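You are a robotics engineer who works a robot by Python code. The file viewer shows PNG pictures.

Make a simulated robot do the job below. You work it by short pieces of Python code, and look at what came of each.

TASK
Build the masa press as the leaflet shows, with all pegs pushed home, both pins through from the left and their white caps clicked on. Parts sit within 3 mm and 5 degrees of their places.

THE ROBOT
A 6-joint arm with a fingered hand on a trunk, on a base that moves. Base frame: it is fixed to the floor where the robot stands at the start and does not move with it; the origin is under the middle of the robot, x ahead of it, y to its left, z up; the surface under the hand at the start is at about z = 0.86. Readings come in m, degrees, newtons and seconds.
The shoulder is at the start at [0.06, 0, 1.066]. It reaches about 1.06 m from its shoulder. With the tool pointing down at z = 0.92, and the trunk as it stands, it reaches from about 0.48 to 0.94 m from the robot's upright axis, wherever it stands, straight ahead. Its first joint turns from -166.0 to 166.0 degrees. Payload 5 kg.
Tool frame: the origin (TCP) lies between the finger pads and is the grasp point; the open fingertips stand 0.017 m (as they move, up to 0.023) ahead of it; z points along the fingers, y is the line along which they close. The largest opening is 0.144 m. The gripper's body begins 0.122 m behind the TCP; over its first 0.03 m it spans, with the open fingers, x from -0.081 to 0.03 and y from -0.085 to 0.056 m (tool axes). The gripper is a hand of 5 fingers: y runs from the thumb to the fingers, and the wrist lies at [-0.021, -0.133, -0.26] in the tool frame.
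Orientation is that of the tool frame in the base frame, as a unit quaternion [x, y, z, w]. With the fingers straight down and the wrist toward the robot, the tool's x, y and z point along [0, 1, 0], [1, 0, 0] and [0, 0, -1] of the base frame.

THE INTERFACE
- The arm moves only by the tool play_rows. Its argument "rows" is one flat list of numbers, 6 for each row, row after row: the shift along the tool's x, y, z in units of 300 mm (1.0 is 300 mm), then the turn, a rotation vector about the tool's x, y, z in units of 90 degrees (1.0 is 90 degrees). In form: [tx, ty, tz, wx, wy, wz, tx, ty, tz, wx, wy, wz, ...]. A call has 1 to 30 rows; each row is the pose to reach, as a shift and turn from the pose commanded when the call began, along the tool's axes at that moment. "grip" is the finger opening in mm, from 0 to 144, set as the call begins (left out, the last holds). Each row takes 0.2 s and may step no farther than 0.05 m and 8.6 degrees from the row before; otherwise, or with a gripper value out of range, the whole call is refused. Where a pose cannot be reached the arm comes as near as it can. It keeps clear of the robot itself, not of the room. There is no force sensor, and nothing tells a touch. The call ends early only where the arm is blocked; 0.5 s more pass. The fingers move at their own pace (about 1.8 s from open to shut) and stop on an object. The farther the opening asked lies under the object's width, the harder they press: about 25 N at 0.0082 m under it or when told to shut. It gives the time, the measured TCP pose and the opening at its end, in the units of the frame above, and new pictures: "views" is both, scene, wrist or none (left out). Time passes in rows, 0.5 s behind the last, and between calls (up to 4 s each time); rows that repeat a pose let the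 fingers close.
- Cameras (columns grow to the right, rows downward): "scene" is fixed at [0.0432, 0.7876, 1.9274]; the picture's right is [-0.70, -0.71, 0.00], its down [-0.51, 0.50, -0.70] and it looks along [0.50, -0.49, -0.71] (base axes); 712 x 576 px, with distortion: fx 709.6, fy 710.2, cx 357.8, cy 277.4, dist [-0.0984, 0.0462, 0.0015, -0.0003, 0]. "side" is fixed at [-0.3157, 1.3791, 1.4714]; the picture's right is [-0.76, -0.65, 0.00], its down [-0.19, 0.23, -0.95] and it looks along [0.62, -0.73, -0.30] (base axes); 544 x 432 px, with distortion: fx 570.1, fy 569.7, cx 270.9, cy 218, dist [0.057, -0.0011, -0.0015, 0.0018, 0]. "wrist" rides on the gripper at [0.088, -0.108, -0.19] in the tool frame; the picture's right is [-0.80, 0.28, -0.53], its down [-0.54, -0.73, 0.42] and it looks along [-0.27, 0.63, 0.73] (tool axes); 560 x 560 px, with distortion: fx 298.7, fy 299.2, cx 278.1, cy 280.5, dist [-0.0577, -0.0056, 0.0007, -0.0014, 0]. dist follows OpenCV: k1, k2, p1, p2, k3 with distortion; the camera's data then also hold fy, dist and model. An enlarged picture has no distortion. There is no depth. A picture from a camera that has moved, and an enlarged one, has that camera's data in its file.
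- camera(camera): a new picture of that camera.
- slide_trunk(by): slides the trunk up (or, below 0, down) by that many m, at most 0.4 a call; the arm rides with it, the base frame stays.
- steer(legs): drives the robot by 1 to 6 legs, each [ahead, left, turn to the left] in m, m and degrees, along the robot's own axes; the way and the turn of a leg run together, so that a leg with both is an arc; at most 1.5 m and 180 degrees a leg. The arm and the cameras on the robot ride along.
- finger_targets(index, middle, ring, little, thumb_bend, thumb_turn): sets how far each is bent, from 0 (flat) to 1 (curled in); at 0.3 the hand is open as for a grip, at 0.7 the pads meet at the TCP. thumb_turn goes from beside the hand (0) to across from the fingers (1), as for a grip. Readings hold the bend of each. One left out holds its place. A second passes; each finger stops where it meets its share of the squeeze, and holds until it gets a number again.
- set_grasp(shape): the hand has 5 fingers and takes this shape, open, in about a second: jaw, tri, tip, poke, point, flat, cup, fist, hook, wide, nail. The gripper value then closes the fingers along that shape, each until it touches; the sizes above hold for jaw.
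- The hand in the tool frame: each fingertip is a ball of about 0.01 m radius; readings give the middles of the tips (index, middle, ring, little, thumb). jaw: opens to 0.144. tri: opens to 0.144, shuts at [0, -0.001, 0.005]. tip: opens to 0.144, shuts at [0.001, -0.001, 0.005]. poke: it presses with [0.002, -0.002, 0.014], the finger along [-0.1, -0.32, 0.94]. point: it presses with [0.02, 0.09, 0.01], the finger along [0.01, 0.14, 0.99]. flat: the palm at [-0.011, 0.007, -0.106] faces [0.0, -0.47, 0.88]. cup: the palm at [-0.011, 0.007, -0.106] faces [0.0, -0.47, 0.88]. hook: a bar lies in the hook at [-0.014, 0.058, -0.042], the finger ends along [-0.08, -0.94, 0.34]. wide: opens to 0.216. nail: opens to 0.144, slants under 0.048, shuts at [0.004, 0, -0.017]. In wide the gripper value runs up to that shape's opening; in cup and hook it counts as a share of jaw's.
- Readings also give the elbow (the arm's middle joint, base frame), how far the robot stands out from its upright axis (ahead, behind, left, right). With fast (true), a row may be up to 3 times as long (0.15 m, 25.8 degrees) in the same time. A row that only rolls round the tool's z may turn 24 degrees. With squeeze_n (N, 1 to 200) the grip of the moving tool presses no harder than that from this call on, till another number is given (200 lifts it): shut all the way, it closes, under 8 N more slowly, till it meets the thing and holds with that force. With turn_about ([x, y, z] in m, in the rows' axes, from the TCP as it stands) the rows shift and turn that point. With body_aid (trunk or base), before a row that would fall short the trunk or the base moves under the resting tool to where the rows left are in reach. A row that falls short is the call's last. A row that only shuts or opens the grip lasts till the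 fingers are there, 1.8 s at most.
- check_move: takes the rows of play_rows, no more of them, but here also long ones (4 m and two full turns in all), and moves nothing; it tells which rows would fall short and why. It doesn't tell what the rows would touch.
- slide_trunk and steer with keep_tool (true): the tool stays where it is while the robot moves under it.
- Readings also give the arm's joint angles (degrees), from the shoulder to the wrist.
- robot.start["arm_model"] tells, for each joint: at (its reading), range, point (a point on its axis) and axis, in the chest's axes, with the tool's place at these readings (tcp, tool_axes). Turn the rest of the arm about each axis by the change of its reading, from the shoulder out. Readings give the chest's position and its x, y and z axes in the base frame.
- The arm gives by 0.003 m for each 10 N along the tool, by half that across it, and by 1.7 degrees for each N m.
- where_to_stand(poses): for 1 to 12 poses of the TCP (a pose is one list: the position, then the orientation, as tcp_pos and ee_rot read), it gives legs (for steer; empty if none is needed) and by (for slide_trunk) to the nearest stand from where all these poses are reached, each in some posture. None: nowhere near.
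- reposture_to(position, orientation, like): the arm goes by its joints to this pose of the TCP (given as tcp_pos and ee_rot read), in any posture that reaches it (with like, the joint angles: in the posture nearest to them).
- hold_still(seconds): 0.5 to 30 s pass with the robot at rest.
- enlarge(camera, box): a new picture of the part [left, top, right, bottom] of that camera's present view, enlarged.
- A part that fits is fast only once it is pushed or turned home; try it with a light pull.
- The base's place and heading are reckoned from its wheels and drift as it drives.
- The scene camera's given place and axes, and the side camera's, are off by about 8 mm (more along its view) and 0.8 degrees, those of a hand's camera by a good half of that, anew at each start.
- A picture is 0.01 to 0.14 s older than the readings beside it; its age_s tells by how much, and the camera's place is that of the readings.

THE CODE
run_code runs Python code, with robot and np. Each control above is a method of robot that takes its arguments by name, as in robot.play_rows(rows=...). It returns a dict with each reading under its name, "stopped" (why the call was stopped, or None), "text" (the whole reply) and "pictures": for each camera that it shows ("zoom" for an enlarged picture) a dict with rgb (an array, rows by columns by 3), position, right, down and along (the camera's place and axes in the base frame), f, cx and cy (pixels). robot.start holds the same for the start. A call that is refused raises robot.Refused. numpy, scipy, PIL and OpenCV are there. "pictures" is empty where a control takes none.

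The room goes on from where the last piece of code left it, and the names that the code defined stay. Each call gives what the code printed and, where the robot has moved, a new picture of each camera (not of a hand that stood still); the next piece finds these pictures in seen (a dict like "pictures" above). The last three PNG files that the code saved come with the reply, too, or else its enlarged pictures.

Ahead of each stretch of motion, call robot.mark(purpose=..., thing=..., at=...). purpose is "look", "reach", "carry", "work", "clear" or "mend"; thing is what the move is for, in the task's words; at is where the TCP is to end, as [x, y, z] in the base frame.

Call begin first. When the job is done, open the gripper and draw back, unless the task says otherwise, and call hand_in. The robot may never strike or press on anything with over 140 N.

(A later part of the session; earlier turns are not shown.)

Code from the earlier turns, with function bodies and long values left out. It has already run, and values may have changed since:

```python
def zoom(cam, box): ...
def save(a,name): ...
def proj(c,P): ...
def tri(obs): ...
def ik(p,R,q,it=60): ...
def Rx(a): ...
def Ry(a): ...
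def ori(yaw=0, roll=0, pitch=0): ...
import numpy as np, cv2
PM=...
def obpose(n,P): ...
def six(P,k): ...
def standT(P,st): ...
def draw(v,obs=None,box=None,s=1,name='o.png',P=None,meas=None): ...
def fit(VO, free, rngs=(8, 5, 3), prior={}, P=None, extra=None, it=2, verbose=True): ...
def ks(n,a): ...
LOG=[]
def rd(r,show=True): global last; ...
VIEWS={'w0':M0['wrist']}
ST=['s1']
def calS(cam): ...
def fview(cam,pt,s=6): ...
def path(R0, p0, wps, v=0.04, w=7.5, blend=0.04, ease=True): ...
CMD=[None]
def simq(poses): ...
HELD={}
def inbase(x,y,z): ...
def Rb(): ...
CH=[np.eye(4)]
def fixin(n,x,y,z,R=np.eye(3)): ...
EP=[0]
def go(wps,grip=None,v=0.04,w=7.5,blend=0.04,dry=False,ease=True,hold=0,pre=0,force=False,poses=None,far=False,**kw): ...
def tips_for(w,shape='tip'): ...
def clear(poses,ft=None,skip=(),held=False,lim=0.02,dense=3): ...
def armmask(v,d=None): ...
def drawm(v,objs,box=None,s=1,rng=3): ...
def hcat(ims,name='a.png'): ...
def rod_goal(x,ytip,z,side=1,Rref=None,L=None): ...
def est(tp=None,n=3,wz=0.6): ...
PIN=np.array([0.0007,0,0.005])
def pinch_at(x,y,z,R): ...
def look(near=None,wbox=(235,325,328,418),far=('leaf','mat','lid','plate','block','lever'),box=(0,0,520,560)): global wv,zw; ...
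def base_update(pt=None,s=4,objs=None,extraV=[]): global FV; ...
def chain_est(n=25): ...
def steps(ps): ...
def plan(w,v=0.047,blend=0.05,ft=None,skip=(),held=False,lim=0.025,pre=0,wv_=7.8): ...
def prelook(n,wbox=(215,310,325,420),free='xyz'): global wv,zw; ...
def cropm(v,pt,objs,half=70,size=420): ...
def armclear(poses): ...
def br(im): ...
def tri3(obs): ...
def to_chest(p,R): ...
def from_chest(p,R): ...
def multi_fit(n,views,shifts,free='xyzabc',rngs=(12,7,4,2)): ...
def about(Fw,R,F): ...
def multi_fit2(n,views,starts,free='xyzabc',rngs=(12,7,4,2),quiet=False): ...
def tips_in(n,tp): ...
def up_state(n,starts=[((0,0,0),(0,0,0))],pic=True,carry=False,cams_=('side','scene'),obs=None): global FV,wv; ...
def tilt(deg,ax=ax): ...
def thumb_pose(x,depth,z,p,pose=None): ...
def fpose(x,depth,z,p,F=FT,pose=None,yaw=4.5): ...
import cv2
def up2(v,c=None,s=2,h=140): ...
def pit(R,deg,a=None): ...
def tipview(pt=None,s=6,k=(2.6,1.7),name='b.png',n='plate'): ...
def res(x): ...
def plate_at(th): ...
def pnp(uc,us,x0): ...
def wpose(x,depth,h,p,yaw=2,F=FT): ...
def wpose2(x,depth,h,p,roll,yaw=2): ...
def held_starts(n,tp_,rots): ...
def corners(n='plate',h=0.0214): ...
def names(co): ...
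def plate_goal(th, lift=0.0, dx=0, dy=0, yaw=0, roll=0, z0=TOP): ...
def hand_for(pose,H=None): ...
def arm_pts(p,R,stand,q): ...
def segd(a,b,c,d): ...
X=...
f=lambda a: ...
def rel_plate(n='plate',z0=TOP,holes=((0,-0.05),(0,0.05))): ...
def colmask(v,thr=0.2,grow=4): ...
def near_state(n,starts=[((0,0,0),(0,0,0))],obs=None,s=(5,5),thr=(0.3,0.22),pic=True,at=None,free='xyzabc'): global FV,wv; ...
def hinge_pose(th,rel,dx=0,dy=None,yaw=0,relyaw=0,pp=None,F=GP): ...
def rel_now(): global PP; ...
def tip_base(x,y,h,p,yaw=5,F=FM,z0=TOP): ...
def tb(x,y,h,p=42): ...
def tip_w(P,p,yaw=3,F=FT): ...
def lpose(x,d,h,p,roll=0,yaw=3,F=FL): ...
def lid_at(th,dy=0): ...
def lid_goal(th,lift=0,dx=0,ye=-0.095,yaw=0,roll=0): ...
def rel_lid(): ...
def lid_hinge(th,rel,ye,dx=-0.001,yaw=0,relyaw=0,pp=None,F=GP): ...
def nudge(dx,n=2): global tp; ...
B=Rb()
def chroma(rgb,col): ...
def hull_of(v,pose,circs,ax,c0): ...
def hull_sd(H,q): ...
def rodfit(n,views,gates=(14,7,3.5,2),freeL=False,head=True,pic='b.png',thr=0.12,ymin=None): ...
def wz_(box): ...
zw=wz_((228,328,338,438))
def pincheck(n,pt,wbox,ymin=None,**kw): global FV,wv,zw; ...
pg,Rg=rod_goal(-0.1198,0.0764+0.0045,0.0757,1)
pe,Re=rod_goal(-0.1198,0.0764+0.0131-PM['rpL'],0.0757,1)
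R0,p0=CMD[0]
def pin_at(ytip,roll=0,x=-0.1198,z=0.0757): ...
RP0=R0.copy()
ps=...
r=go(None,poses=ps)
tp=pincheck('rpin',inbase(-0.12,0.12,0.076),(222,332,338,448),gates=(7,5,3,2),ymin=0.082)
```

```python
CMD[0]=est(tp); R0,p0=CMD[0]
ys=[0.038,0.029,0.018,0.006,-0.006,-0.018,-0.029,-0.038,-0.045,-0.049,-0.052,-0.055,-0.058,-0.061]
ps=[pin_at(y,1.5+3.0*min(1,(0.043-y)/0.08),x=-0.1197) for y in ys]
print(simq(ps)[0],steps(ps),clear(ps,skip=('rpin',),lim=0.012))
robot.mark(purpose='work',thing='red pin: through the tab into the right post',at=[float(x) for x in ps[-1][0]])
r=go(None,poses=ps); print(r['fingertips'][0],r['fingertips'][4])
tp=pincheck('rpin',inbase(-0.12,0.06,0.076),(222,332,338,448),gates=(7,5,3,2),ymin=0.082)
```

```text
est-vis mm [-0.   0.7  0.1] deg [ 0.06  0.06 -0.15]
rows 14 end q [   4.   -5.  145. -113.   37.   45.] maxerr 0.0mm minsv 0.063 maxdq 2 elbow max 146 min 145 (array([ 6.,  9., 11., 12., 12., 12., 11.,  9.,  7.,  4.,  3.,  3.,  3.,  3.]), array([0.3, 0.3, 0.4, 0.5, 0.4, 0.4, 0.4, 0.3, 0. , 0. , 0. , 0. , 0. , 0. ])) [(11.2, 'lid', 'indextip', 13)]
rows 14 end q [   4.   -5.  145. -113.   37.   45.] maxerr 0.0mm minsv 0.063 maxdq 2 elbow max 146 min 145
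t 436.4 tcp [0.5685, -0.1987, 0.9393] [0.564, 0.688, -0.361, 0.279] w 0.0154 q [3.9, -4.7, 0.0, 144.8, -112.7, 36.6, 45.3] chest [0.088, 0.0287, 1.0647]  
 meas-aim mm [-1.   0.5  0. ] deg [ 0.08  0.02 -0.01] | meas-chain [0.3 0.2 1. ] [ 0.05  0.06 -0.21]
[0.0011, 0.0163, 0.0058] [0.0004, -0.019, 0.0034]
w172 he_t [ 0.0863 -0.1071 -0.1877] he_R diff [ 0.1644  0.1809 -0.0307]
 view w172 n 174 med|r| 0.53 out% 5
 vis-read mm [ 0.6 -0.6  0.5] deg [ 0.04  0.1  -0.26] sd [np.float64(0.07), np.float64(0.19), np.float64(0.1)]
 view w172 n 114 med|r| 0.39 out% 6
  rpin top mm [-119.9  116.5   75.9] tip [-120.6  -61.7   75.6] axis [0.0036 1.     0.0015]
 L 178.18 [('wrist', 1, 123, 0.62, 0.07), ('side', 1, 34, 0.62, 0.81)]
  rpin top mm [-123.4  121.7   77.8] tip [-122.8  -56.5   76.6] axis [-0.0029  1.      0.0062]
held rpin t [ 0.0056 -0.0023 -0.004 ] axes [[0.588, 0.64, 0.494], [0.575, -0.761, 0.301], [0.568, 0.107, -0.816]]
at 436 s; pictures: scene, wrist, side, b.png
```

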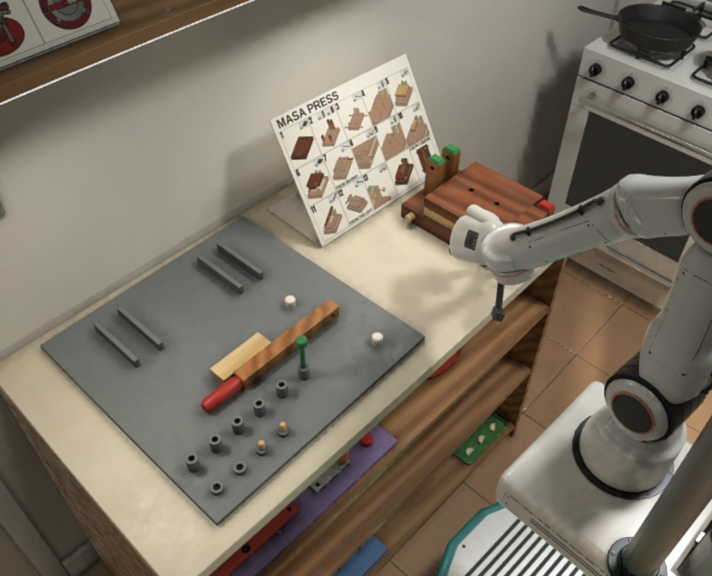

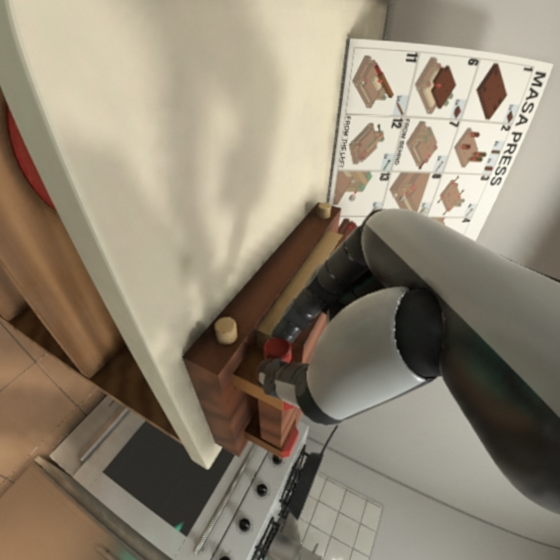

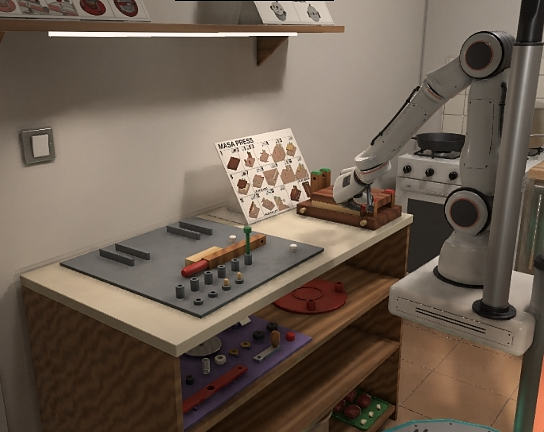

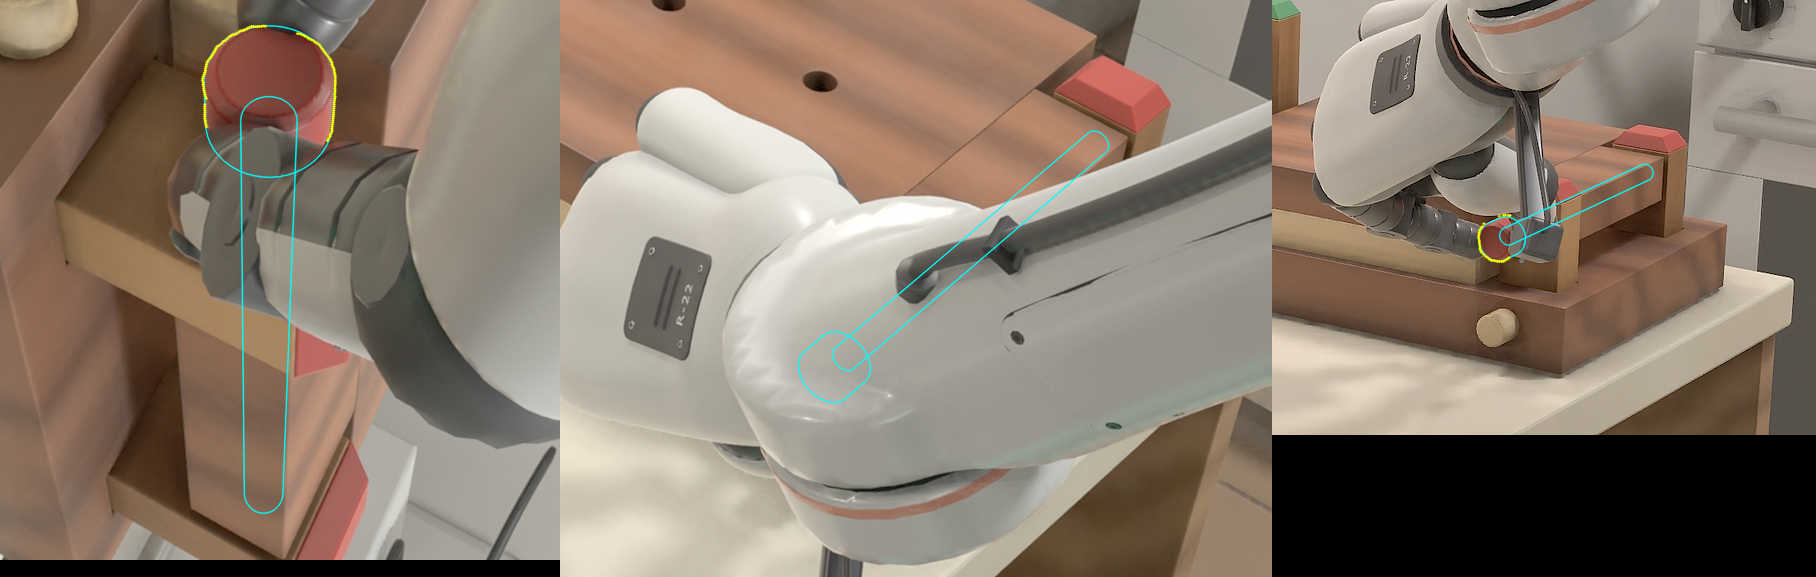

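```python
HELD.clear(); fixin('rpin',-0.12,0.1165,0.0757,Rx(-90)); print(obpose('rpin',PM)[0][:,2]); PM['rpL']=0.179
CMD[0]=est(tp); R0,p0=CMD[0]
Rq=R0
pb,_=pinch_at(-0.120,0.1165+0.021,0.0765,Rq)
ps=plan([(pb,Rq)],v=0.012,pre=3,ft=tips_for(0.031),lim=0.008)
robot.mark(purpose='clear',thing='red pin',at=[float(x) for x in pb])
r=go(None,poses=ps,grip=31); print(r['fingertips'][0],r['fingertips'][4])
tp=look(wbox=(235,325,338,428),far=('leaf','mat')); save(br(drawm(zw,['rpin','r2'])),'a.png')
```

```text
[-0.0372  0.9993  0.    ]
 est-vis mm [-0.3  0.2 -0.3] deg [-0.01 -0.03  0.09]
n 7 maxstep 9.0 0.0 | rows 7 end q [  -1.   -5.  145. -109.   40.   43.] maxerr 0.0mm minsv 0.062 maxdq 2 elbow max 145 min 145
  [(4.6, 'rpin', 'indextip', 1)]
rows 7 end q [  -1.   -5.  145. -109.   40.   43.] maxerr 0.0mm minsv 0.062 maxdq 2 elbow max 145 min 145
t 438.9 tcp [0.5689, -0.1736, 0.9378] [0.562, 0.689, -0.363, 0.28] w 0.0314 q [-1.1, -5.0, 0.0, 145.2, -109.2, 40.4, 43.4] chest [0.088, 0.0288, 1.0647]  
 meas-aim mm [-0.8  0.6 -2.2] deg [-0.25  0.13  0.3 ] | meas-chain [ 0.  -0.1 -1. ] [-0.19  0.21 -0.01]
[-0.0007, 0.0263, 0.0061] [-0.0004, -0.0275, 0.0046]
w173 he_t [ 0.0878 -0.1079 -0.1914] he_R diff [-0.0016  0.3689  0.1306]
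 view w173 n 162 med|r| 0.44 out% 3
 vis-read mm [0.5 0.5 1.8] deg [ 0.09 -0.14 -0.34] sd [np.float64(0.07), np.float64(0.21), np.float64(0.13)]
 pinch in base mm [-120.2  138.5   76.1]
at 439 s; pictures: scene, wrist, side, a.png
```

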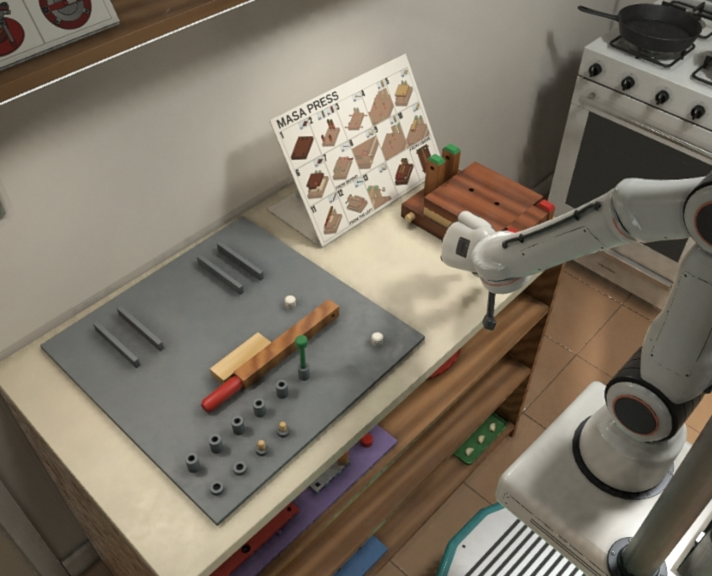

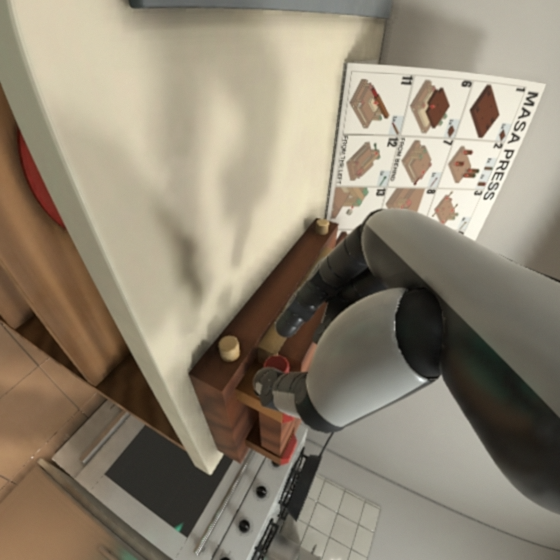

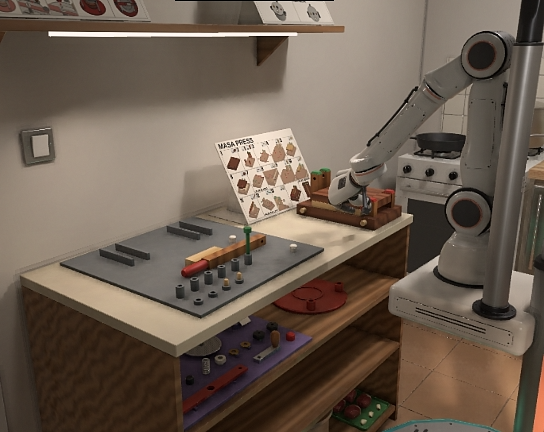

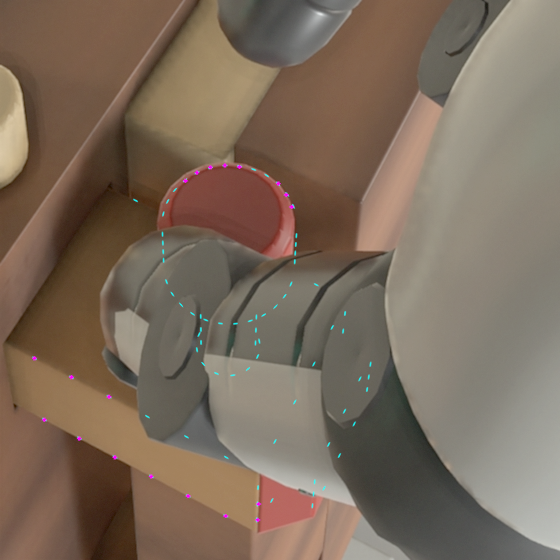

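```python
CMD[0]=est(tp); R0,p0=CMD[0]
ys=[0.134,0.128,0.122,0.116,0.110,0.105,0.1015,0.0995]
ps=[(p0,R0)]*3+[pinch_at(-0.1205,y,0.0762,Rq) for y in ys]
print(clear(ps[-1:],ft=tips_for(-0.004),skip=('rpin',),lim=0.01))
robot.mark(purpose='work',thing='red pin: push home',at=[float(x) for x in ps[-1][0]])
r=go(None,poses=ps,grip=0,squeeze_n=25); print(r['fingertips'][0],r['fingertips'][4])
tp=look(wbox=(235,325,338,428),far=('leaf','mat')); fixin('rpin',-0.12,0.0895,0.0757,Rx(-90))
FV=[fview(c,inbase(-0.12,0,0.076)) for c in ('scene','side')]
hcat([br(draw(v,['rpin','r2','r1'],name=None)) for v in [zw]+FV],'a.png')
```

```text
est-vis mm [ 0.1 -0.4  0.1] deg [ 0.06 -0.    0.04]
[(7.2, 'lid', 'indextip', 0), (9.9, 'plate', 'indextip', 0)]
rows 11 end q [   6.   -4.  144. -114.   35.   46.] maxerr 0.0mm minsv 0.059 maxdq 1 elbow max 145 min 144
t 442.5 tcp [0.5685, -0.2106, 0.9394] [0.562, 0.69, -0.362, 0.279] w 0.0 q [6.2, -4.6, 0.0, 144.6, -114.4, 34.9, 46.3] chest [0.0882, 0.0267, 1.0666]  
 meas-aim mm [-0.3  1.6 -0.3] deg [-0.06  0.18  0.35] | meas-chain [0.  1.4 0.6] [-0.1   0.24  0.04]
[0.0026, 0.0054, 0.0056] [-0.001, -0.0092, 0.0038]
w174 he_t [ 0.0897 -0.109  -0.19  ] he_R diff [0.0878 0.2651 0.152 ]
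 view w174 n 179 med|r| 0.41 out% 6
 vis-read mm [0.2 0.2 0.7] deg [ 0.06 -0.13 -0.31] sd [np.float64(0.07), np.float64(0.19), np.float64(0.1)]
 pinch in base mm [-120.5  101.4   76.6]
at 443 s; pictures: scene, wrist, side, a.png
```

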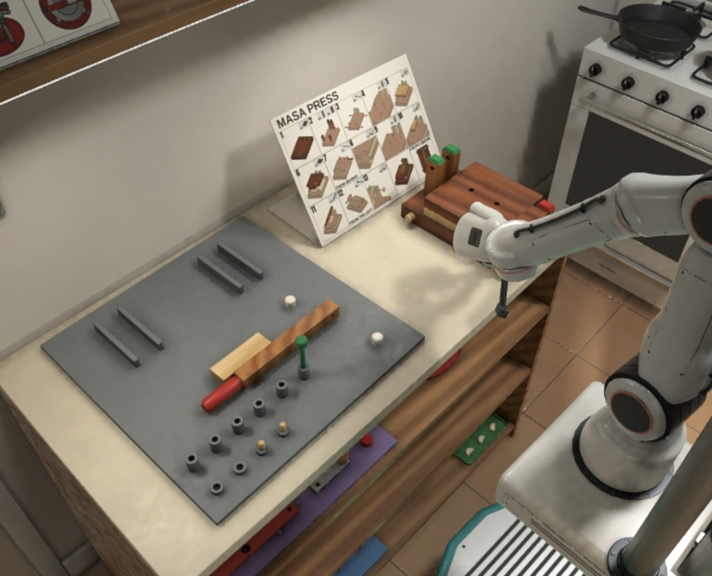

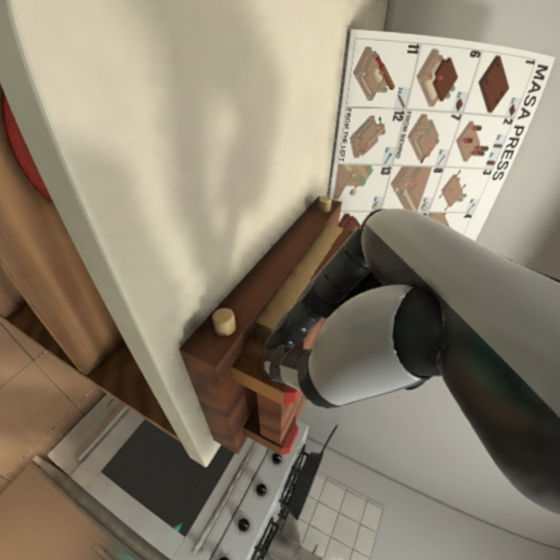

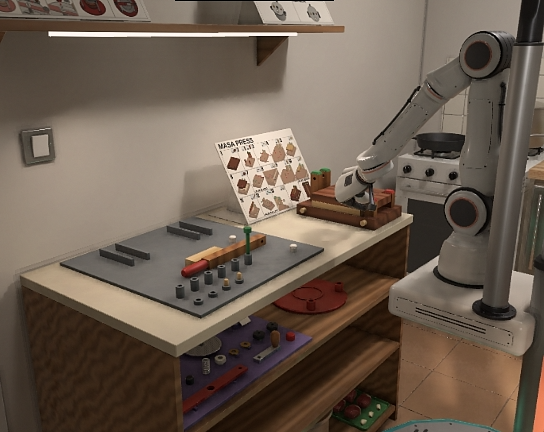

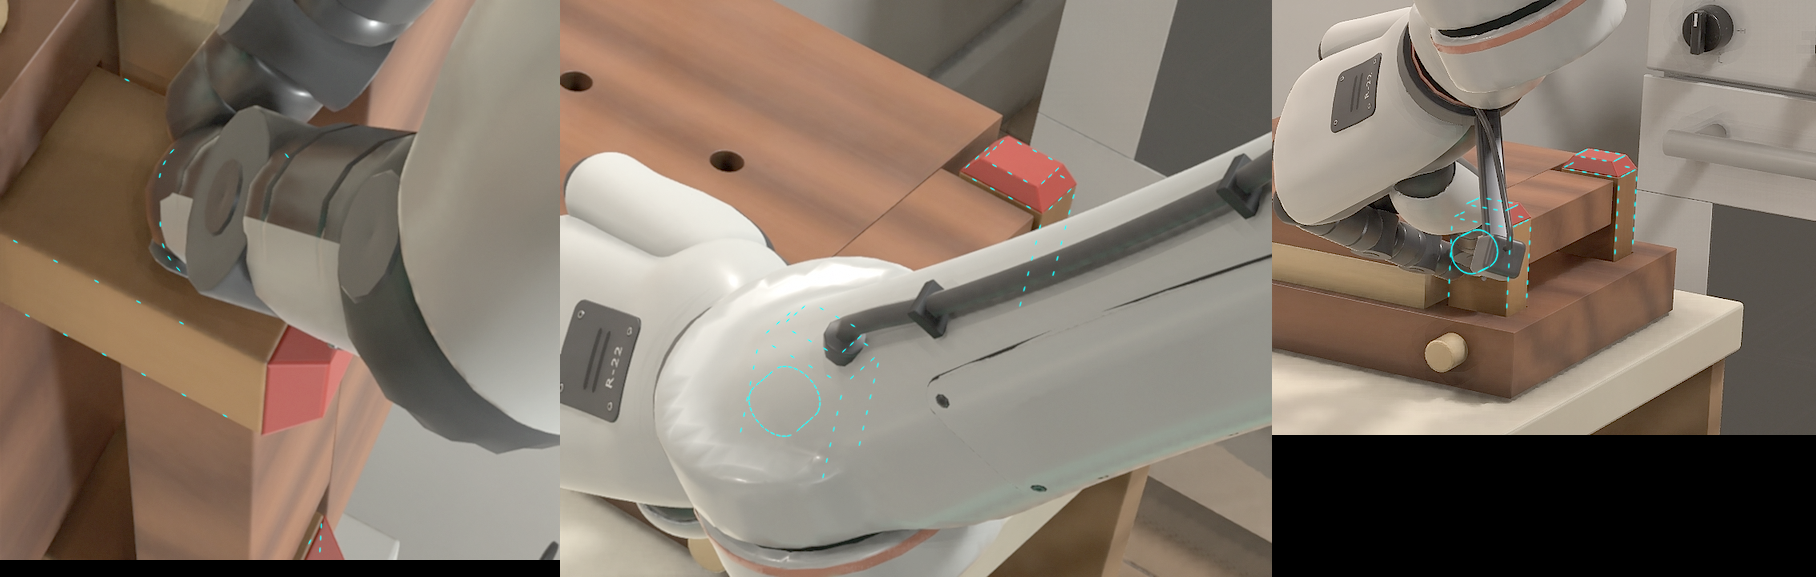

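```python
R0,p0=CMD[0]; p1=p0+B@[0,-0.002,0]
robot.mark(purpose='work',thing='red pin: push home',at=[float(x) for x in p1])
r=go(None,poses=[(p0+B@[0,-0.001,0],R0),(p1,R0)]); print(r['fingertips'][0],r['fingertips'][4])
base_update(objs=['base','r1','g1','g2','lid','plate'])
tp=look(wbox=(235,325,338,428),far=('leaf','mat'))
```

```text
rows 2 end q [   6.   -4.  144. -115.   35.   47.] maxerr 0.0mm minsv 0.060 maxdq 0 elbow max 144 min 144
t 443.1 tcp [0.5686, -0.2109, 0.9395] [0.562, 0.69, -0.36, 0.278] w 0.0 q [6.4, -4.7, 0.0, 144.6, -114.6, 34.6, 46.4] chest [0.0883, 0.0269, 1.0666]  
 meas-aim mm [-0.2  3.3 -0.2] deg [0.16 0.14 0.38] | meas-chain [0.  3.  0.3] [0.12 0.2  0.04]
[0.0018, 0.0047, 0.0066] [-0.001, -0.0092, 0.0038]
 view scene208 n 199 med|r| 0.47 out% 0
 view side208 n 265 med|r| 0.33 out% 3
 base moved mm [ 0.2 -0.4] deg 0.14 now [ 0.728  -0.2903  0.8547] 2.27
w175 he_t [ 0.0881 -0.1086 -0.1891] he_R diff [-0.006   0.0482  0.0972]
 view w175 n 178 med|r| 0.52 out% 3
 vis-read mm [ 0.2 -0.5  0.6] deg [-0.12 -0.09 -0.11] sd [np.float64(0.07), np.float64(0.19), np.float64(0.1)]
 pinch in base mm [-120.4  101.1   76.6]
at 443 s; pictures: scene, wrist, side, 2342_zoom.png, 2343_zoom.png, 2344_zoom.png
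```

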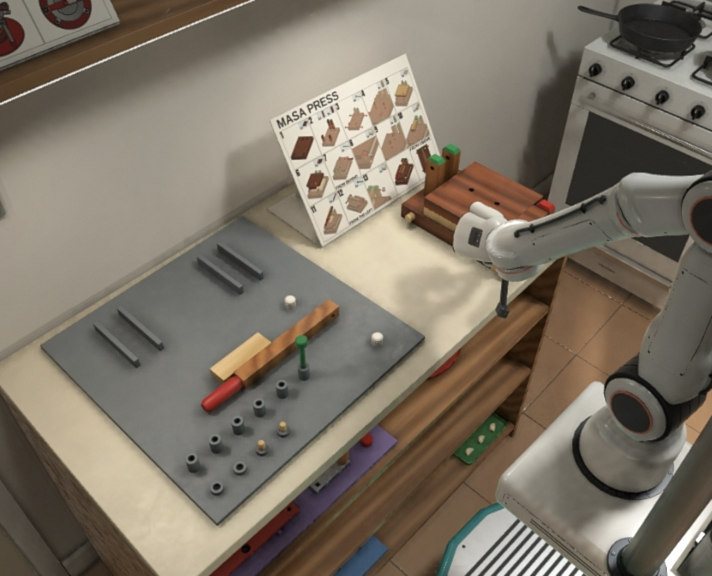

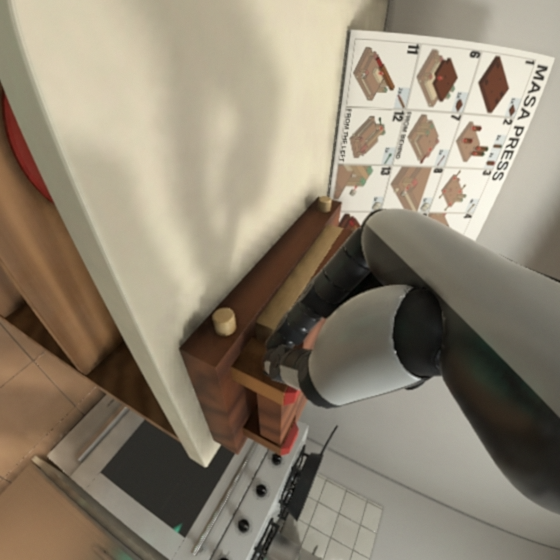

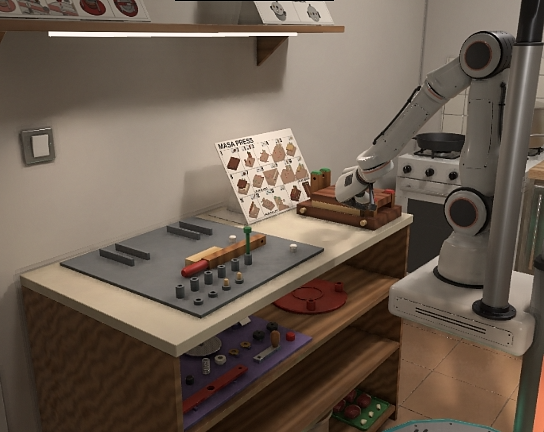

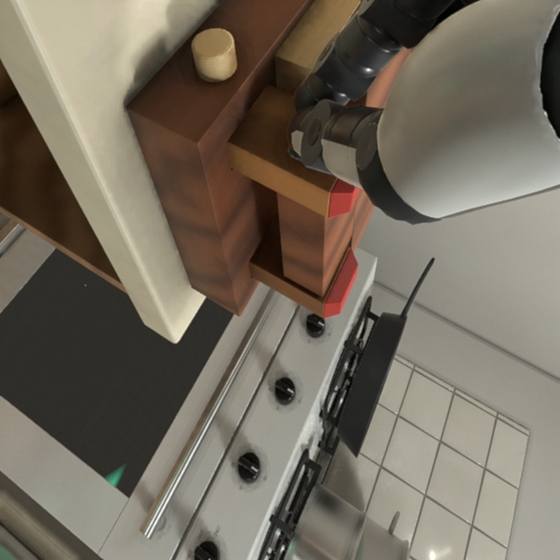

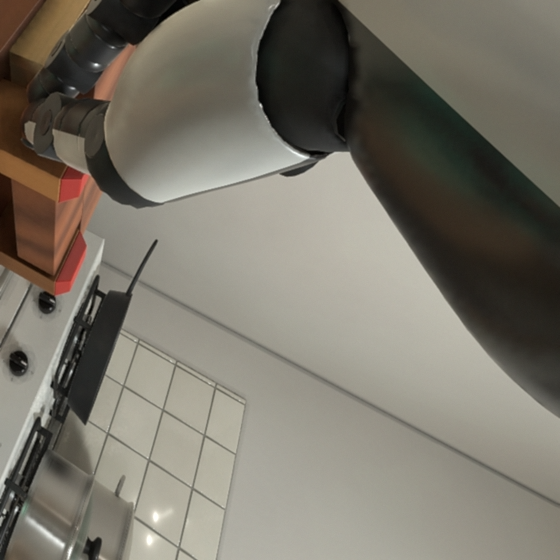

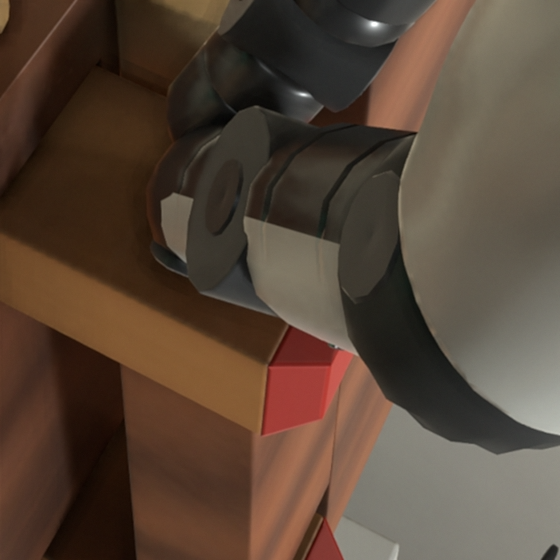

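```python
B=Rb(); fixin('rpin',-0.12,0.0895,0.0757,Rx(-90)); R0,p0=CMD[0]
ct=obpose('cap1',PM)[1]; cc=ct-[0,0,0.0075]
for rl in (-50,-42,-35):
  for yw in (0,20,40):
    Rk=ori(yw,rl); pk=cc-Rk@PIN
    ps=path(R0,p0,[(p0+B@[0,0.04,0.005],R0),(pk-Rk[:,2]*0.05,Rk),(pk,Rk)],0.047,7.8,0.04)
    print(rl,yw,simq(ps)[0],clear(ps[-1:],ft=tips_for(0.036),skip=('cap1',),lim=0.025))
  for ry in (0,-8):
    Ri=B@Ry(ry)@ori(0,90+rl); pi_,_=pinch_at(-0.12,-0.115,0.0757,Ri); pe,_=pinch_at(-0.12,-0.089,0.0757,Ri)
    ps2=path(Rk,pk,[(pk+[0,0,0.06],Rk),(inbase(-0.1,0,0.2),ori(15,0,-10)),(pi_+B@[0,-0.03,0.06],Ri),(pi_,Ri),(pe,Ri)],0.047,7.8,0.04)
    print('   ins',ry,simq(ps+ps2)[0],clear(ps2[-1:],ft=tips_for(0.016),lim=0.025))
```

```text
-50 0 rows 11 end q [-42.  24. 120. -94.  75.  54.] maxerr 0.0mm minsv 0.063 maxdq 8 elbow max 145 min 117 [(1.9, 'mat', 'indextip', 0), (12.1, 'table', 'indextip', 0), (22.6, 'gpin', 'palm', 0)]
-50 20 rows 11 end q [ -41.   15.  134. -108.   60.   63.] maxerr 0.0mm minsv 0.063 maxdq 7 elbow max 145 min 133 [(1.9, 'mat', 'indextip', 0), (12.1, 'table', 'indextip', 0)]
-50 40 rows 11 end q [ -35.    6.  146. -134.   47.   77.] maxerr 27.1mm minsv 0.063 maxdq 8 elbow max 147 min 145 [(1.9, 'mat', 'indextip', 0), (12.1, 'table', 'indextip', 0)]
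   ins 0 rows 31 end q [ 62.  49.  68.  18. 103. -97.] maxerr 27.1mm minsv 0.020 maxdq 53 elbow max 147 min 51 [(-9.5, 'lid', 'indextip', 0), (1.3, 'r1', 'indextip', 0), (2.9, 'plate', 'indextip', 0), (3.5, 'rpin', 'thumbtip', 0), (23.1, 'base', 'indextip', 0)]
   ins -8 rows 32 end q [  64.   48.   71.   24.  103. -106.] maxerr 27.1mm minsv 0.021 maxdq 56 elbow max 147 min 56 [(-8.4, 'lid', 'indextip', 0), (1.3, 'r1', 'indextip', 0), (3.5, 'rpin', 'thumbtip', 0), (5.1, 'plate', 'indextip', 0), (21.3, 'base', 'thumbtip', 0)]
-42 0 rows 11 end q [-39.  18. 123. -90.  66.  58.] maxerr 0.0mm minsv 0.063 maxdq 7 elbow max 145 min 121 [(1.6, 'mat', 'indextip', 0), (11.8, 'table', 'indextip', 0)]
-42 20 rows 11 end q [ -37.   10.  135. -104.   50.   65.] maxerr 0.0mm minsv 0.063 maxdq 7 elbow max 145 min 134 [(1.6, 'mat', 'indextip', 0), (11.8, 'table', 'indextip', 0)]
-42 40 rows 11 end q [ -29.    2.  145. -131.   34.   81.] maxerr 11.6mm minsv 0.056 maxdq 10 elbow max 147 min 145 [(1.6, 'mat', 'indextip', 0), (11.8, 'table', 'indextip', 0)]
   ins 0 rows 32 end q [ 63.  55.  61.  16. 112. -97.] maxerr 11.6mm minsv 0.021 maxdq 54 elbow max 147 min 41 [(-9.6, 'lid', 'indextip', 0), (1.0, 'r1', 'indextip', 0), (3.0, 'plate', 'indextip', 0), (3.5, 'rpin', 'thumbtip', 0), (23.2, 'base', 'indextip', 0)]
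   ins -8 rows 32 end q [  64.   55.   64.   21.  113. -105.] maxerr 11.6mm minsv 0.021 maxdq 54 elbow max 147 min 46 [(-8.5, 'lid', 'indextip', 0), (1.1, 'r1', 'indextip', 0), (3.5, 'rpin', 'thumbtip', 0), (5.3, 'plate', 'indextip', 0), (21.3, 'base', 'thumbtip', 0)]
-35 0 rows 11 end q [-36.  14. 125. -86.  58.  61.] maxerr 0.0mm minsv 0.063 maxdq 7 elbow max 145 min 123 [(1.4, 'mat', 'indextip', 0), (11.6, 'table', 'indextip', 0)]
-35 20 rows 11 end q [ -33.    6.  136. -100.   41.   66.] maxerr 0.0mm minsv 0.063 maxdq 7 elbow max 145 min 135 [(1.4, 'mat', 'indextip', 0), (11.6, 'table', 'indextip', 0)]
-35 40 rows 11 end q [ -25.    0.  144. -129.   22.   84.] maxerr 0.0mm minsv 0.038 maxdq 15 elbow max 147 min 144 [(1.4, 'mat', 'indextip', 0), (11.6, 'table', 'indextip', 0)]
   ins 0 rows 33 end q [ 63.  61.  54.  14. 120. -97.] maxerr 0.0mm minsv 0.021 maxdq 50 elbow max 147 min 30 [(-9.6, 'lid', 'indextip', 0), (0.8, 'r1', 'indextip', 0), (3.1, 'plate', 'indextip', 0), (3.5, 'rpin', 'thumbtip', 0), (23.4, 'base', 'indextip', 0)]
   ins -8 rows 33 end q [  65.   61.   57.   19.  121. -105.] maxerr 0.0mm minsv 0.021 maxdq 50 elbow max 147 min 36 [(-8.6, 'lid', 'indextip', 0), (0.9, 'r1', 'indextip', 0), (3.5, 'rpin', 'thumbtip', 0), (5.4, 'plate', 'indextip', 0), (21.4, 'base', 'thumbtip', 0)]
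at 443 s; pictures: none, as the robot has not moved
```

```python
stA=(0.1115,0.0233,-0.5,1.0617)
Rs,ts=standT(PM,ST[0]); print(Rs@np.array(last['chest position'])+ts, robot.start['arm_model']['range'])
for r_ in (35,45,55):
  for ry in (-35,-45,-55,-65):
    Ri=B@Ry(ry)@ori(0,r_); pe,_=pinch_at(-0.12,-0.091,0.0757,Ri)
    q,e,sv=ik(*to_chest(pe,Ri),np.radians([62,50,70,40,105,-130]),80)
    print(r_,ry,np.degrees(q).round(0),round(e,4),round(sv,3),clear([(pe,Ri)],ft=tips_for(0.016),skip=('rpin',),lim=0.02),clear([(pe,Ri)],ft=tips_for(0.032),skip=('rpin',),lim=0.005))
```

```text
[0.1123 0.024  1.0616] [[-164.0, 164.0], [-84.0, 118.0], [0.0, 0.0], [2.0, 147.0], [-164.0, 164.0], [-164.0, 164.0], [-172.0, 172.0]]
35 -35 [  69.   49.   82.   40.  109. -139.] 0.0 0.113 [(-1.2, 'lid', 'indextip', 0), (3.4, 'r1', 'thumbtip', 0), (13.5, 'base', 'thumbtip', 0), (13.7, 'plate', 'indextip', 0)] [(-7.6, 'lid', 'indextip', 0), (3.7, 'r1', 'thumbtip', 0)]
35 -45 [  70.   53.   82.   42.  118. -151.] 0.0 0.114 [(0.6, 'lid', 'indextip', 0), (3.4, 'r1', 'thumbtip', 0), (11.1, 'base', 'thumbtip', 0), (16.9, 'plate', 'indextip', 0)] [(-3.2, 'lid', 'indextip', 0), (3.2, 'r1', 'thumbtip', 0)]
35 -55 [  71.   58.   80.   41.  128. -164.] 0.0 0.111 [(2.9, 'lid', 'indextip', 0), (3.4, 'r1', 'thumbtip', 0), (9.2, 'base', 'thumbtip', 0), (18.3, 'peg4', 'thumbtip', 0), (19.9, 'plate', 'indextip', 0)] [(1.4, 'lid', 'indextip', 0), (2.7, 'base', 'thumbtip', 0), (3.2, 'r1', 'thumbtip', 0)]
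35 -65 [  70.   63.   78.   37.  141. -172.] 0.0352 0.1 [(3.4, 'r1', 'thumbtip', 0), (4.9, 'base', 'thumbtip', 0), (5.8, 'lid', 'indextip', 0), (16.3, 'peg4', 'thumbtip', 0)] [(-0.2, 'base', 'thumbtip', 0), (3.3, 'r1', 'thumbtip', 0)]
45 -35 [  68.   58.   71.   33.  121. -136.] 0.0 0.101 [(-1.2, 'lid', 'indextip', 0), (3.2, 'r1', 'thumbtip', 0), (13.5, 'base', 'thumbtip', 0), (13.8, 'plate', 'indextip', 0)] [(-7.5, 'lid', 'indextip', 0), (3.5, 'r1', 'thumbtip', 0)]
45 -45 [  69.   61.   70.   34.  130. -149.] 0.0 0.101 [(0.7, 'lid', 'indextip', 0), (3.2, 'r1', 'thumbtip', 0), (11.1, 'base', 'thumbtip', 0), (17.0, 'plate', 'indextip', 0)] [(-3.1, 'lid', 'indextip', 0), (3.0, 'r1', 'thumbtip', 0)]
45 -55 [  69.   65.   68.   32.  140. -162.] 0.0 0.095 [(3.0, 'lid', 'indextip', 0), (3.2, 'r1', 'thumbtip', 0), (9.2, 'base', 'thumbtip', 0), (18.4, 'peg4', 'thumbtip', 0)] [(1.6, 'lid', 'indextip', 0), (2.7, 'base', 'thumbtip', 0), (3.0, 'r1', 'thumbtip', 0)]
45 -65 [  69.   70.   65.   26.  154. -172.] 0.0367 0.074 [(3.2, 'r1', 'thumbtip', 0), (5.0, 'base', 'thumbtip', 0), (5.9, 'lid', 'indextip', 0), (16.3, 'peg4', 'thumbtip', 0)] [(-0.7, 'base', 'thumbtip', 0), (3.1, 'r1', 'thumbtip', 0)]
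55 -35 [  67.   66.   59.   26.  135. -135.] 0.0 0.086 [(-1.1, 'lid', 'indextip', 0), (2.9, 'r1', 'indextip', 0), (13.5, 'base', 'thumbtip', 0), (14.0, 'plate', 'indextip', 0)] [(-7.3, 'lid', 'indextip', 0), (3.3, 'r1', 'thumbtip', 0)]
55 -45 [  68.   70.   57.   25.  143. -148.] 0.0 0.082 [(0.8, 'lid', 'indextip', 0), (2.9, 'r1', 'indextip', 0), (11.2, 'base', 'thumbtip', 0), (17.2, 'plate', 'indextip', 0)] [(-2.9, 'lid', 'indextip', 0), (2.8, 'r1', 'thumbtip', 0)]
55 -55 [  67.   74.   54.   20.  156. -164.] 0.0 0.068 [(2.9, 'r1', 'indextip', 0), (3.2, 'lid', 'indextip', 0), (8.6, 'base', 'thumbtip', 0), (18.5, 'peg4', 'thumbtip', 0)] [(1.7, 'lid', 'indextip', 0), (2.7, 'base', 'thumbtip', 0), (2.8, 'r1', 'thumbtip', 0)]
55 -65 [  67.   79.   50.    6.  164. -172.] 0.0937 0.043 [(2.9, 'r1', 'indextip', 0), (4.6, 'base', 'thumbtip', 0), (6.1, 'lid', 'indextip', 0), (15.4, 'peg4', 'thumbtip', 0)] [(-0.9, 'base', 'thumbtip', 0), (2.9, 'r1', 'thumbtip', 0)]
at 443 s; pictures: none, as the robot has not moved
```

```python
print('stove corner',tri([(calS('scene'),(583,52)),(calS('side'),(398,158))]) if False else '')
Rk=ori(10,-50); ct=obpose('cap1',PM)[1]; cc=ct-[0,0,0.006]; pk=cc-Rk@PIN; ppre=pk-Rk[:,2]*0.028+[0,0,0.008]
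CMD[0]=chain_est(); R0,p0=CMD[0]
w=[(p0+B@[0,0.05,0.004],R0),(np.array([0.625,0.09,0.955]),Rk),(ppre,Rk)]
ps=plan(w,v=0.045,blend=0.035,ft=tips_for(0.038),lim=0.025); print(armclear(ps)); print([(B.T@(p-p0)*1000).round(0) for p,R in ps[:3]])
```

```text
stove corner 
n 10 maxstep 43.0 2.1 | rows 10 end q [-44.  17. 125. -96.  70.  52.] maxerr 0.0mm minsv 0.063 maxdq 8 elbow max 145 min 125
  [(7.1, 'gpin', 'palm', 9), (11.9, 'lid', 'indextip', 0), (15.9, 'plate', 'indextip', 0), (19.6, 'rpin', 'thumbtip', 0), (22.4, 'cap1', 'indextip', 9)]
{}
[array([ 0., 17.,  1.]), array([ 2., 54.,  4.]), array([ 7., 97.,  7.])]
at 443 s; pictures: none, as the robot has not moved
```

```python
X=tri3([(calS('scene'),np.array([583.,52])),(calS('side'),np.array([398.,158]))]); print('stove corner',X)
Rk=ori(24,-50); pk=cc-Rk@PIN; ppre=pk-Rk[:,2]*0.022+[0,0,0.012]
w=[(p0+B@[0,0.05,0.004],R0),(np.array([0.625,0.08,0.95]),Rk),(ppre,Rk)]
ps=plan(w,v=0.045,blend=0.035,ft=tips_for(0.038),lim=0.03); print(armclear(ps))
```

```text
Traceback (most recent call last):
  File "code282", line 1, in <module>
    X=tri3([(calS('scene'),np.array([583.,52])),(calS('side'),np.array([398.,158]))]); print('stove corner',X)
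  File "code132", line 4, in tri3
    o,d=ray(v,u); d/=np.linalg.norm(d); M=np.eye(3)-np.outer(d,d); A+=M; b+=M@o
        ~~~^^^^^
  File "code121", line 2, in ray
    R,t=vpose(v,PM); d=R@np.array([(u[0]-v['cx'])/v['f'],(u[1]-v['cy'])/v['f'],1.0]); return t,d
        ~~~~~^^^^^^
  File "code10", line 164, in vpose
    if v['cam']!='wrist':
       ~^^^^^^^
KeyError: 'cam'
at 443 s; pictures: none, as the robot has not moved
```

```python
vs=zoom('scene',[540,0,712,139]); vs.update(cam='scene',id='sx'); vd=zoom('side',[380,120,480,200]); vd.update(cam='side',id='sy'); hcat([vs['rgb'],vd['rgb']],'a.png')
Rk=ori(24,-50); pk=cc-Rk@PIN; ppre=pk-Rk[:,2]*0.022+[0,0,0.012]
w=[(p0+B@[0,0.05,0.004],R0),(np.array([0.625,0.08,0.95]),Rk),(ppre,Rk)]
ps=plan(w,v=0.045,blend=0.035,ft=tips_for(0.038),lim=0.03); print(armclear(ps))
```

```text
n 10 maxstep 42.0 3.5 | rows 10 end q [ -43.    9.  135. -107.   59.   59.] maxerr 0.0mm minsv 0.063 maxdq 7 elbow max 147 min 135
  [(11.5, 'lid', 'indextip', 0), (15.4, 'plate', 'indextip', 0), (19.3, 'rpin', 'thumbtip', 0), (20.6, 'cap1', 'indextip', 9), (24.7, 'base', 'indextip', 0), (26.3, 'r2', 'thumbtip', 0), (27.7, 'gpin', 'palm', 9), (29.5, 'mat', 'indextip', 9)]
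{}
at 443 s; pictures: a.png
```

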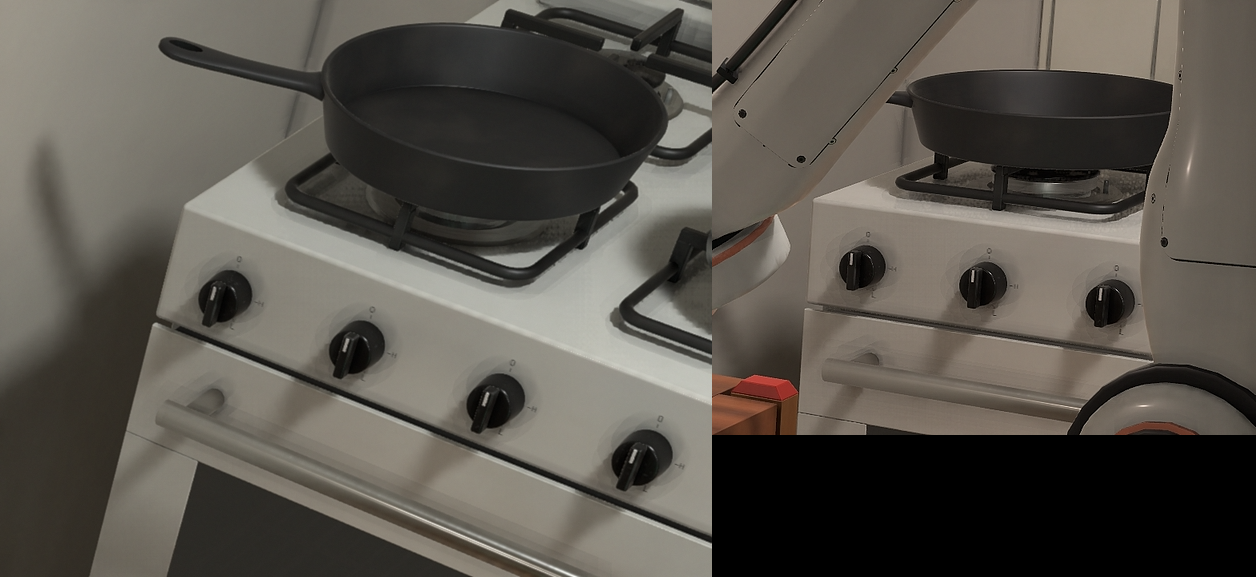

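```python
print('stove corner',tri3([(vs,np.array([185.,205])),(vd,np.array([105.,198]))]))
w=[(p0+B@[0,0.05,0.004],R0),(np.array([0.615,-0.03,0.95]),B@Ry(8)@ori(-2,-53)),(np.array([0.632,0.10,0.945]),ori(20,-50)),(ppre,Rk)]
ps=plan(w,v=0.045,blend=0.035,ft=tips_for(0.038),lim=0.03)
robot.mark(purpose='reach',thing='white cap for the red pin',at=[float(x) for x in pk])
go(None,poses=ps,grip=38)
tp=prelook('cap1',wbox=(200,290,340,430))
FV=[fview(c,inbase(-0.12,0,0.076)) for c in ('scene','side')]
hcat([br(drawm(zw,['cap1']))]+[br(draw(v,['rpin','r2','r1'],name=None)) for v in FV],'a.png')
```

```text
stove corner (array([ 1.0166, -1.205 ,  0.8841]), [[2.2, 0.2], [-1.9, 0.1]])
n 10 maxstep 42.0 6.9 | rows 10 end q [ -43.    9.  135. -107.   59.   59.] maxerr 0.0mm minsv 0.063 maxdq 8 elbow max 145 min 135
  [(11.5, 'lid', 'indextip', 0), (15.4, 'plate', 'indextip', 0), (19.3, 'rpin', 'thumbtip', 0), (21.2, 'cap1', 'indextip', 9), (24.8, 'base', 'indextip', 0), (26.4, 'r2', 'thumbtip', 0), (27.7, 'gpin', 'palm', 9), (29.5, 'mat', 'indextip', 9)]
rows 10 end q [ -43.    9.  135. -107.   59.   59.] maxerr 0.0mm minsv 0.063 maxdq 8 elbow max 145 min 135
t 445.6 tcp [0.6224, 0.131, 0.9144] [0.513, 0.747, -0.238, 0.349] w 0.0366 q [-42.6, 8.9, 0.0, 135.5, -106.6, 58.8, 58.4] chest [0.0886, 0.027, 1.0666]  
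 meas-aim mm [ 1.5  1.5 -0.4] deg [ 0.03 -0.07 -0.08] | meas-chain [ 1.6  1.4 -0.5] [-0.01 -0.08 -0.08]
w176 he_t [ 0.0881 -0.1089 -0.1908] he_R diff [ 0.1303  0.0798 -0.0094]
 view w176 n 445 med|r| 0.48 out% 3
 vis-read mm [ 0.6 -0.1  1.5] deg [-0.17  0.1  -0.28] sd [np.float64(0.06), np.float64(0.03), np.float64(0.03)]
cap1 origin in tool mm [ 6.  -2.3 31.9] tips [-0.0002, 0.0292, 0.0062] [0.0002, -0.031, 0.0049]
at 446 s; pictures: scene, wrist, side, a.png
```

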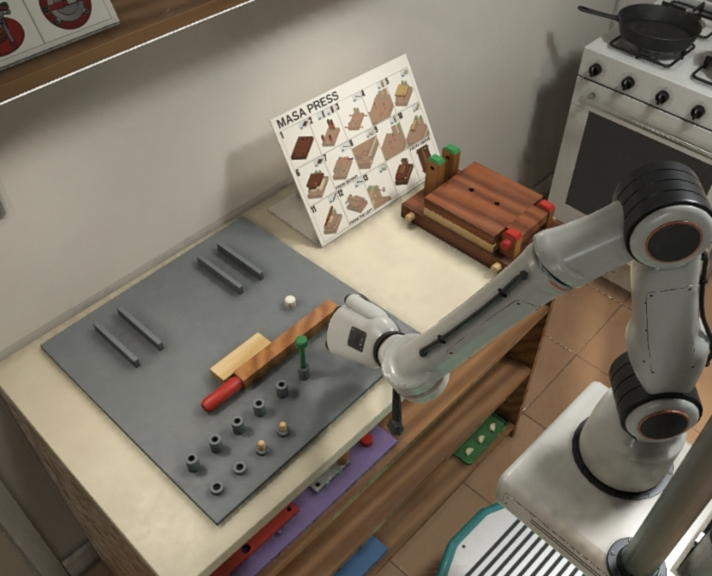

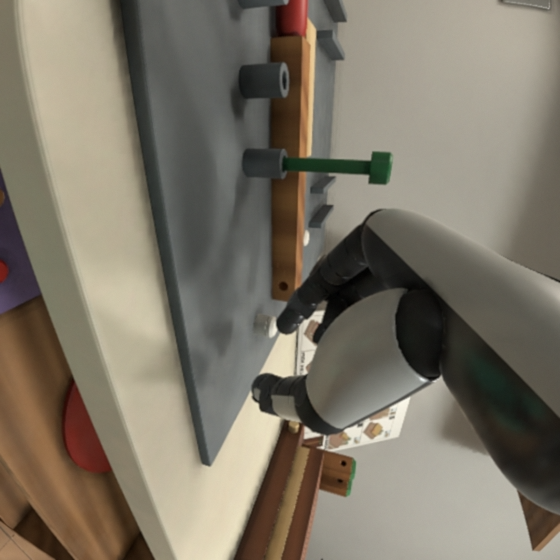

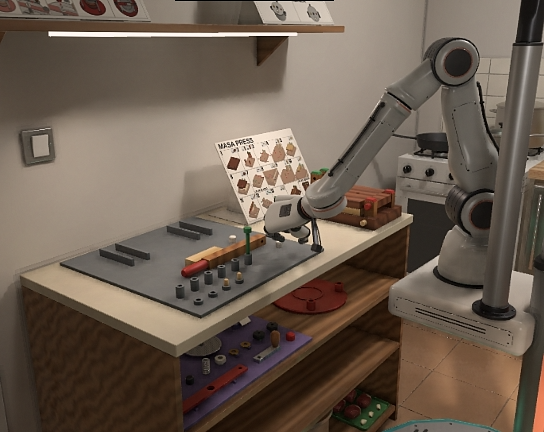

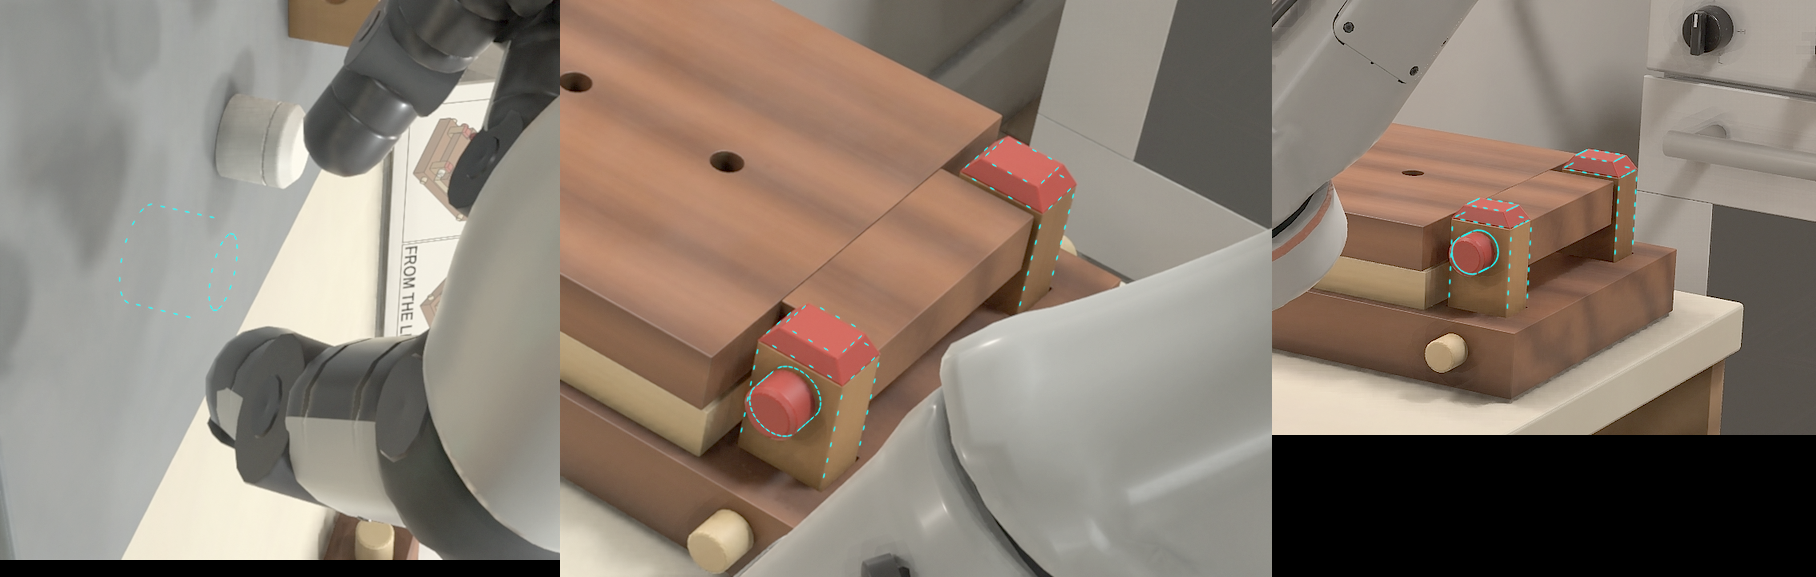

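```python
s0=robot.start['pictures']['scene']['rgb']; print('model px',proj(calS('scene'),obpose('cap1',PM)[1])[0])
prev=[v for v in VIEWS.values() if v['id'] in ('w166','w167','w170')]
crop0=cv2.resize(s0[280:400,300:440],None,fx=4,fy=4,interpolation=cv2.INTER_CUBIC)
save(crop0,'a.png')
FV=[fview(c,inbase(-0.12,0.08,0.076)) for c in ('scene','side')]
for v in FV: v.update(rd=last,col=False); v['mask']=np.zeros(v['rgb'].shape[:2],np.uint8); armmask(v)
fit([(v,['rpin']) for v in FV],ks('rpin','xyz'),rngs=(8,6,4,3)); print((six(PM,'rpin')[:3]*1000).round(1))
hcat([br(cropm(v,inbase(-0.12,0.085,0.076),['rpin','r2'],half=70,size=560)) for v in FV],'b.png')
```

```text
model px [377.1429 335.5527]
 view scene209 n 7 med|r| 0.25 out% 0
 view side209 n 33 med|r| 0.24 out% 18
[-119.1   91.4   74.8]
at 446 s; pictures: a.png, b.png
```

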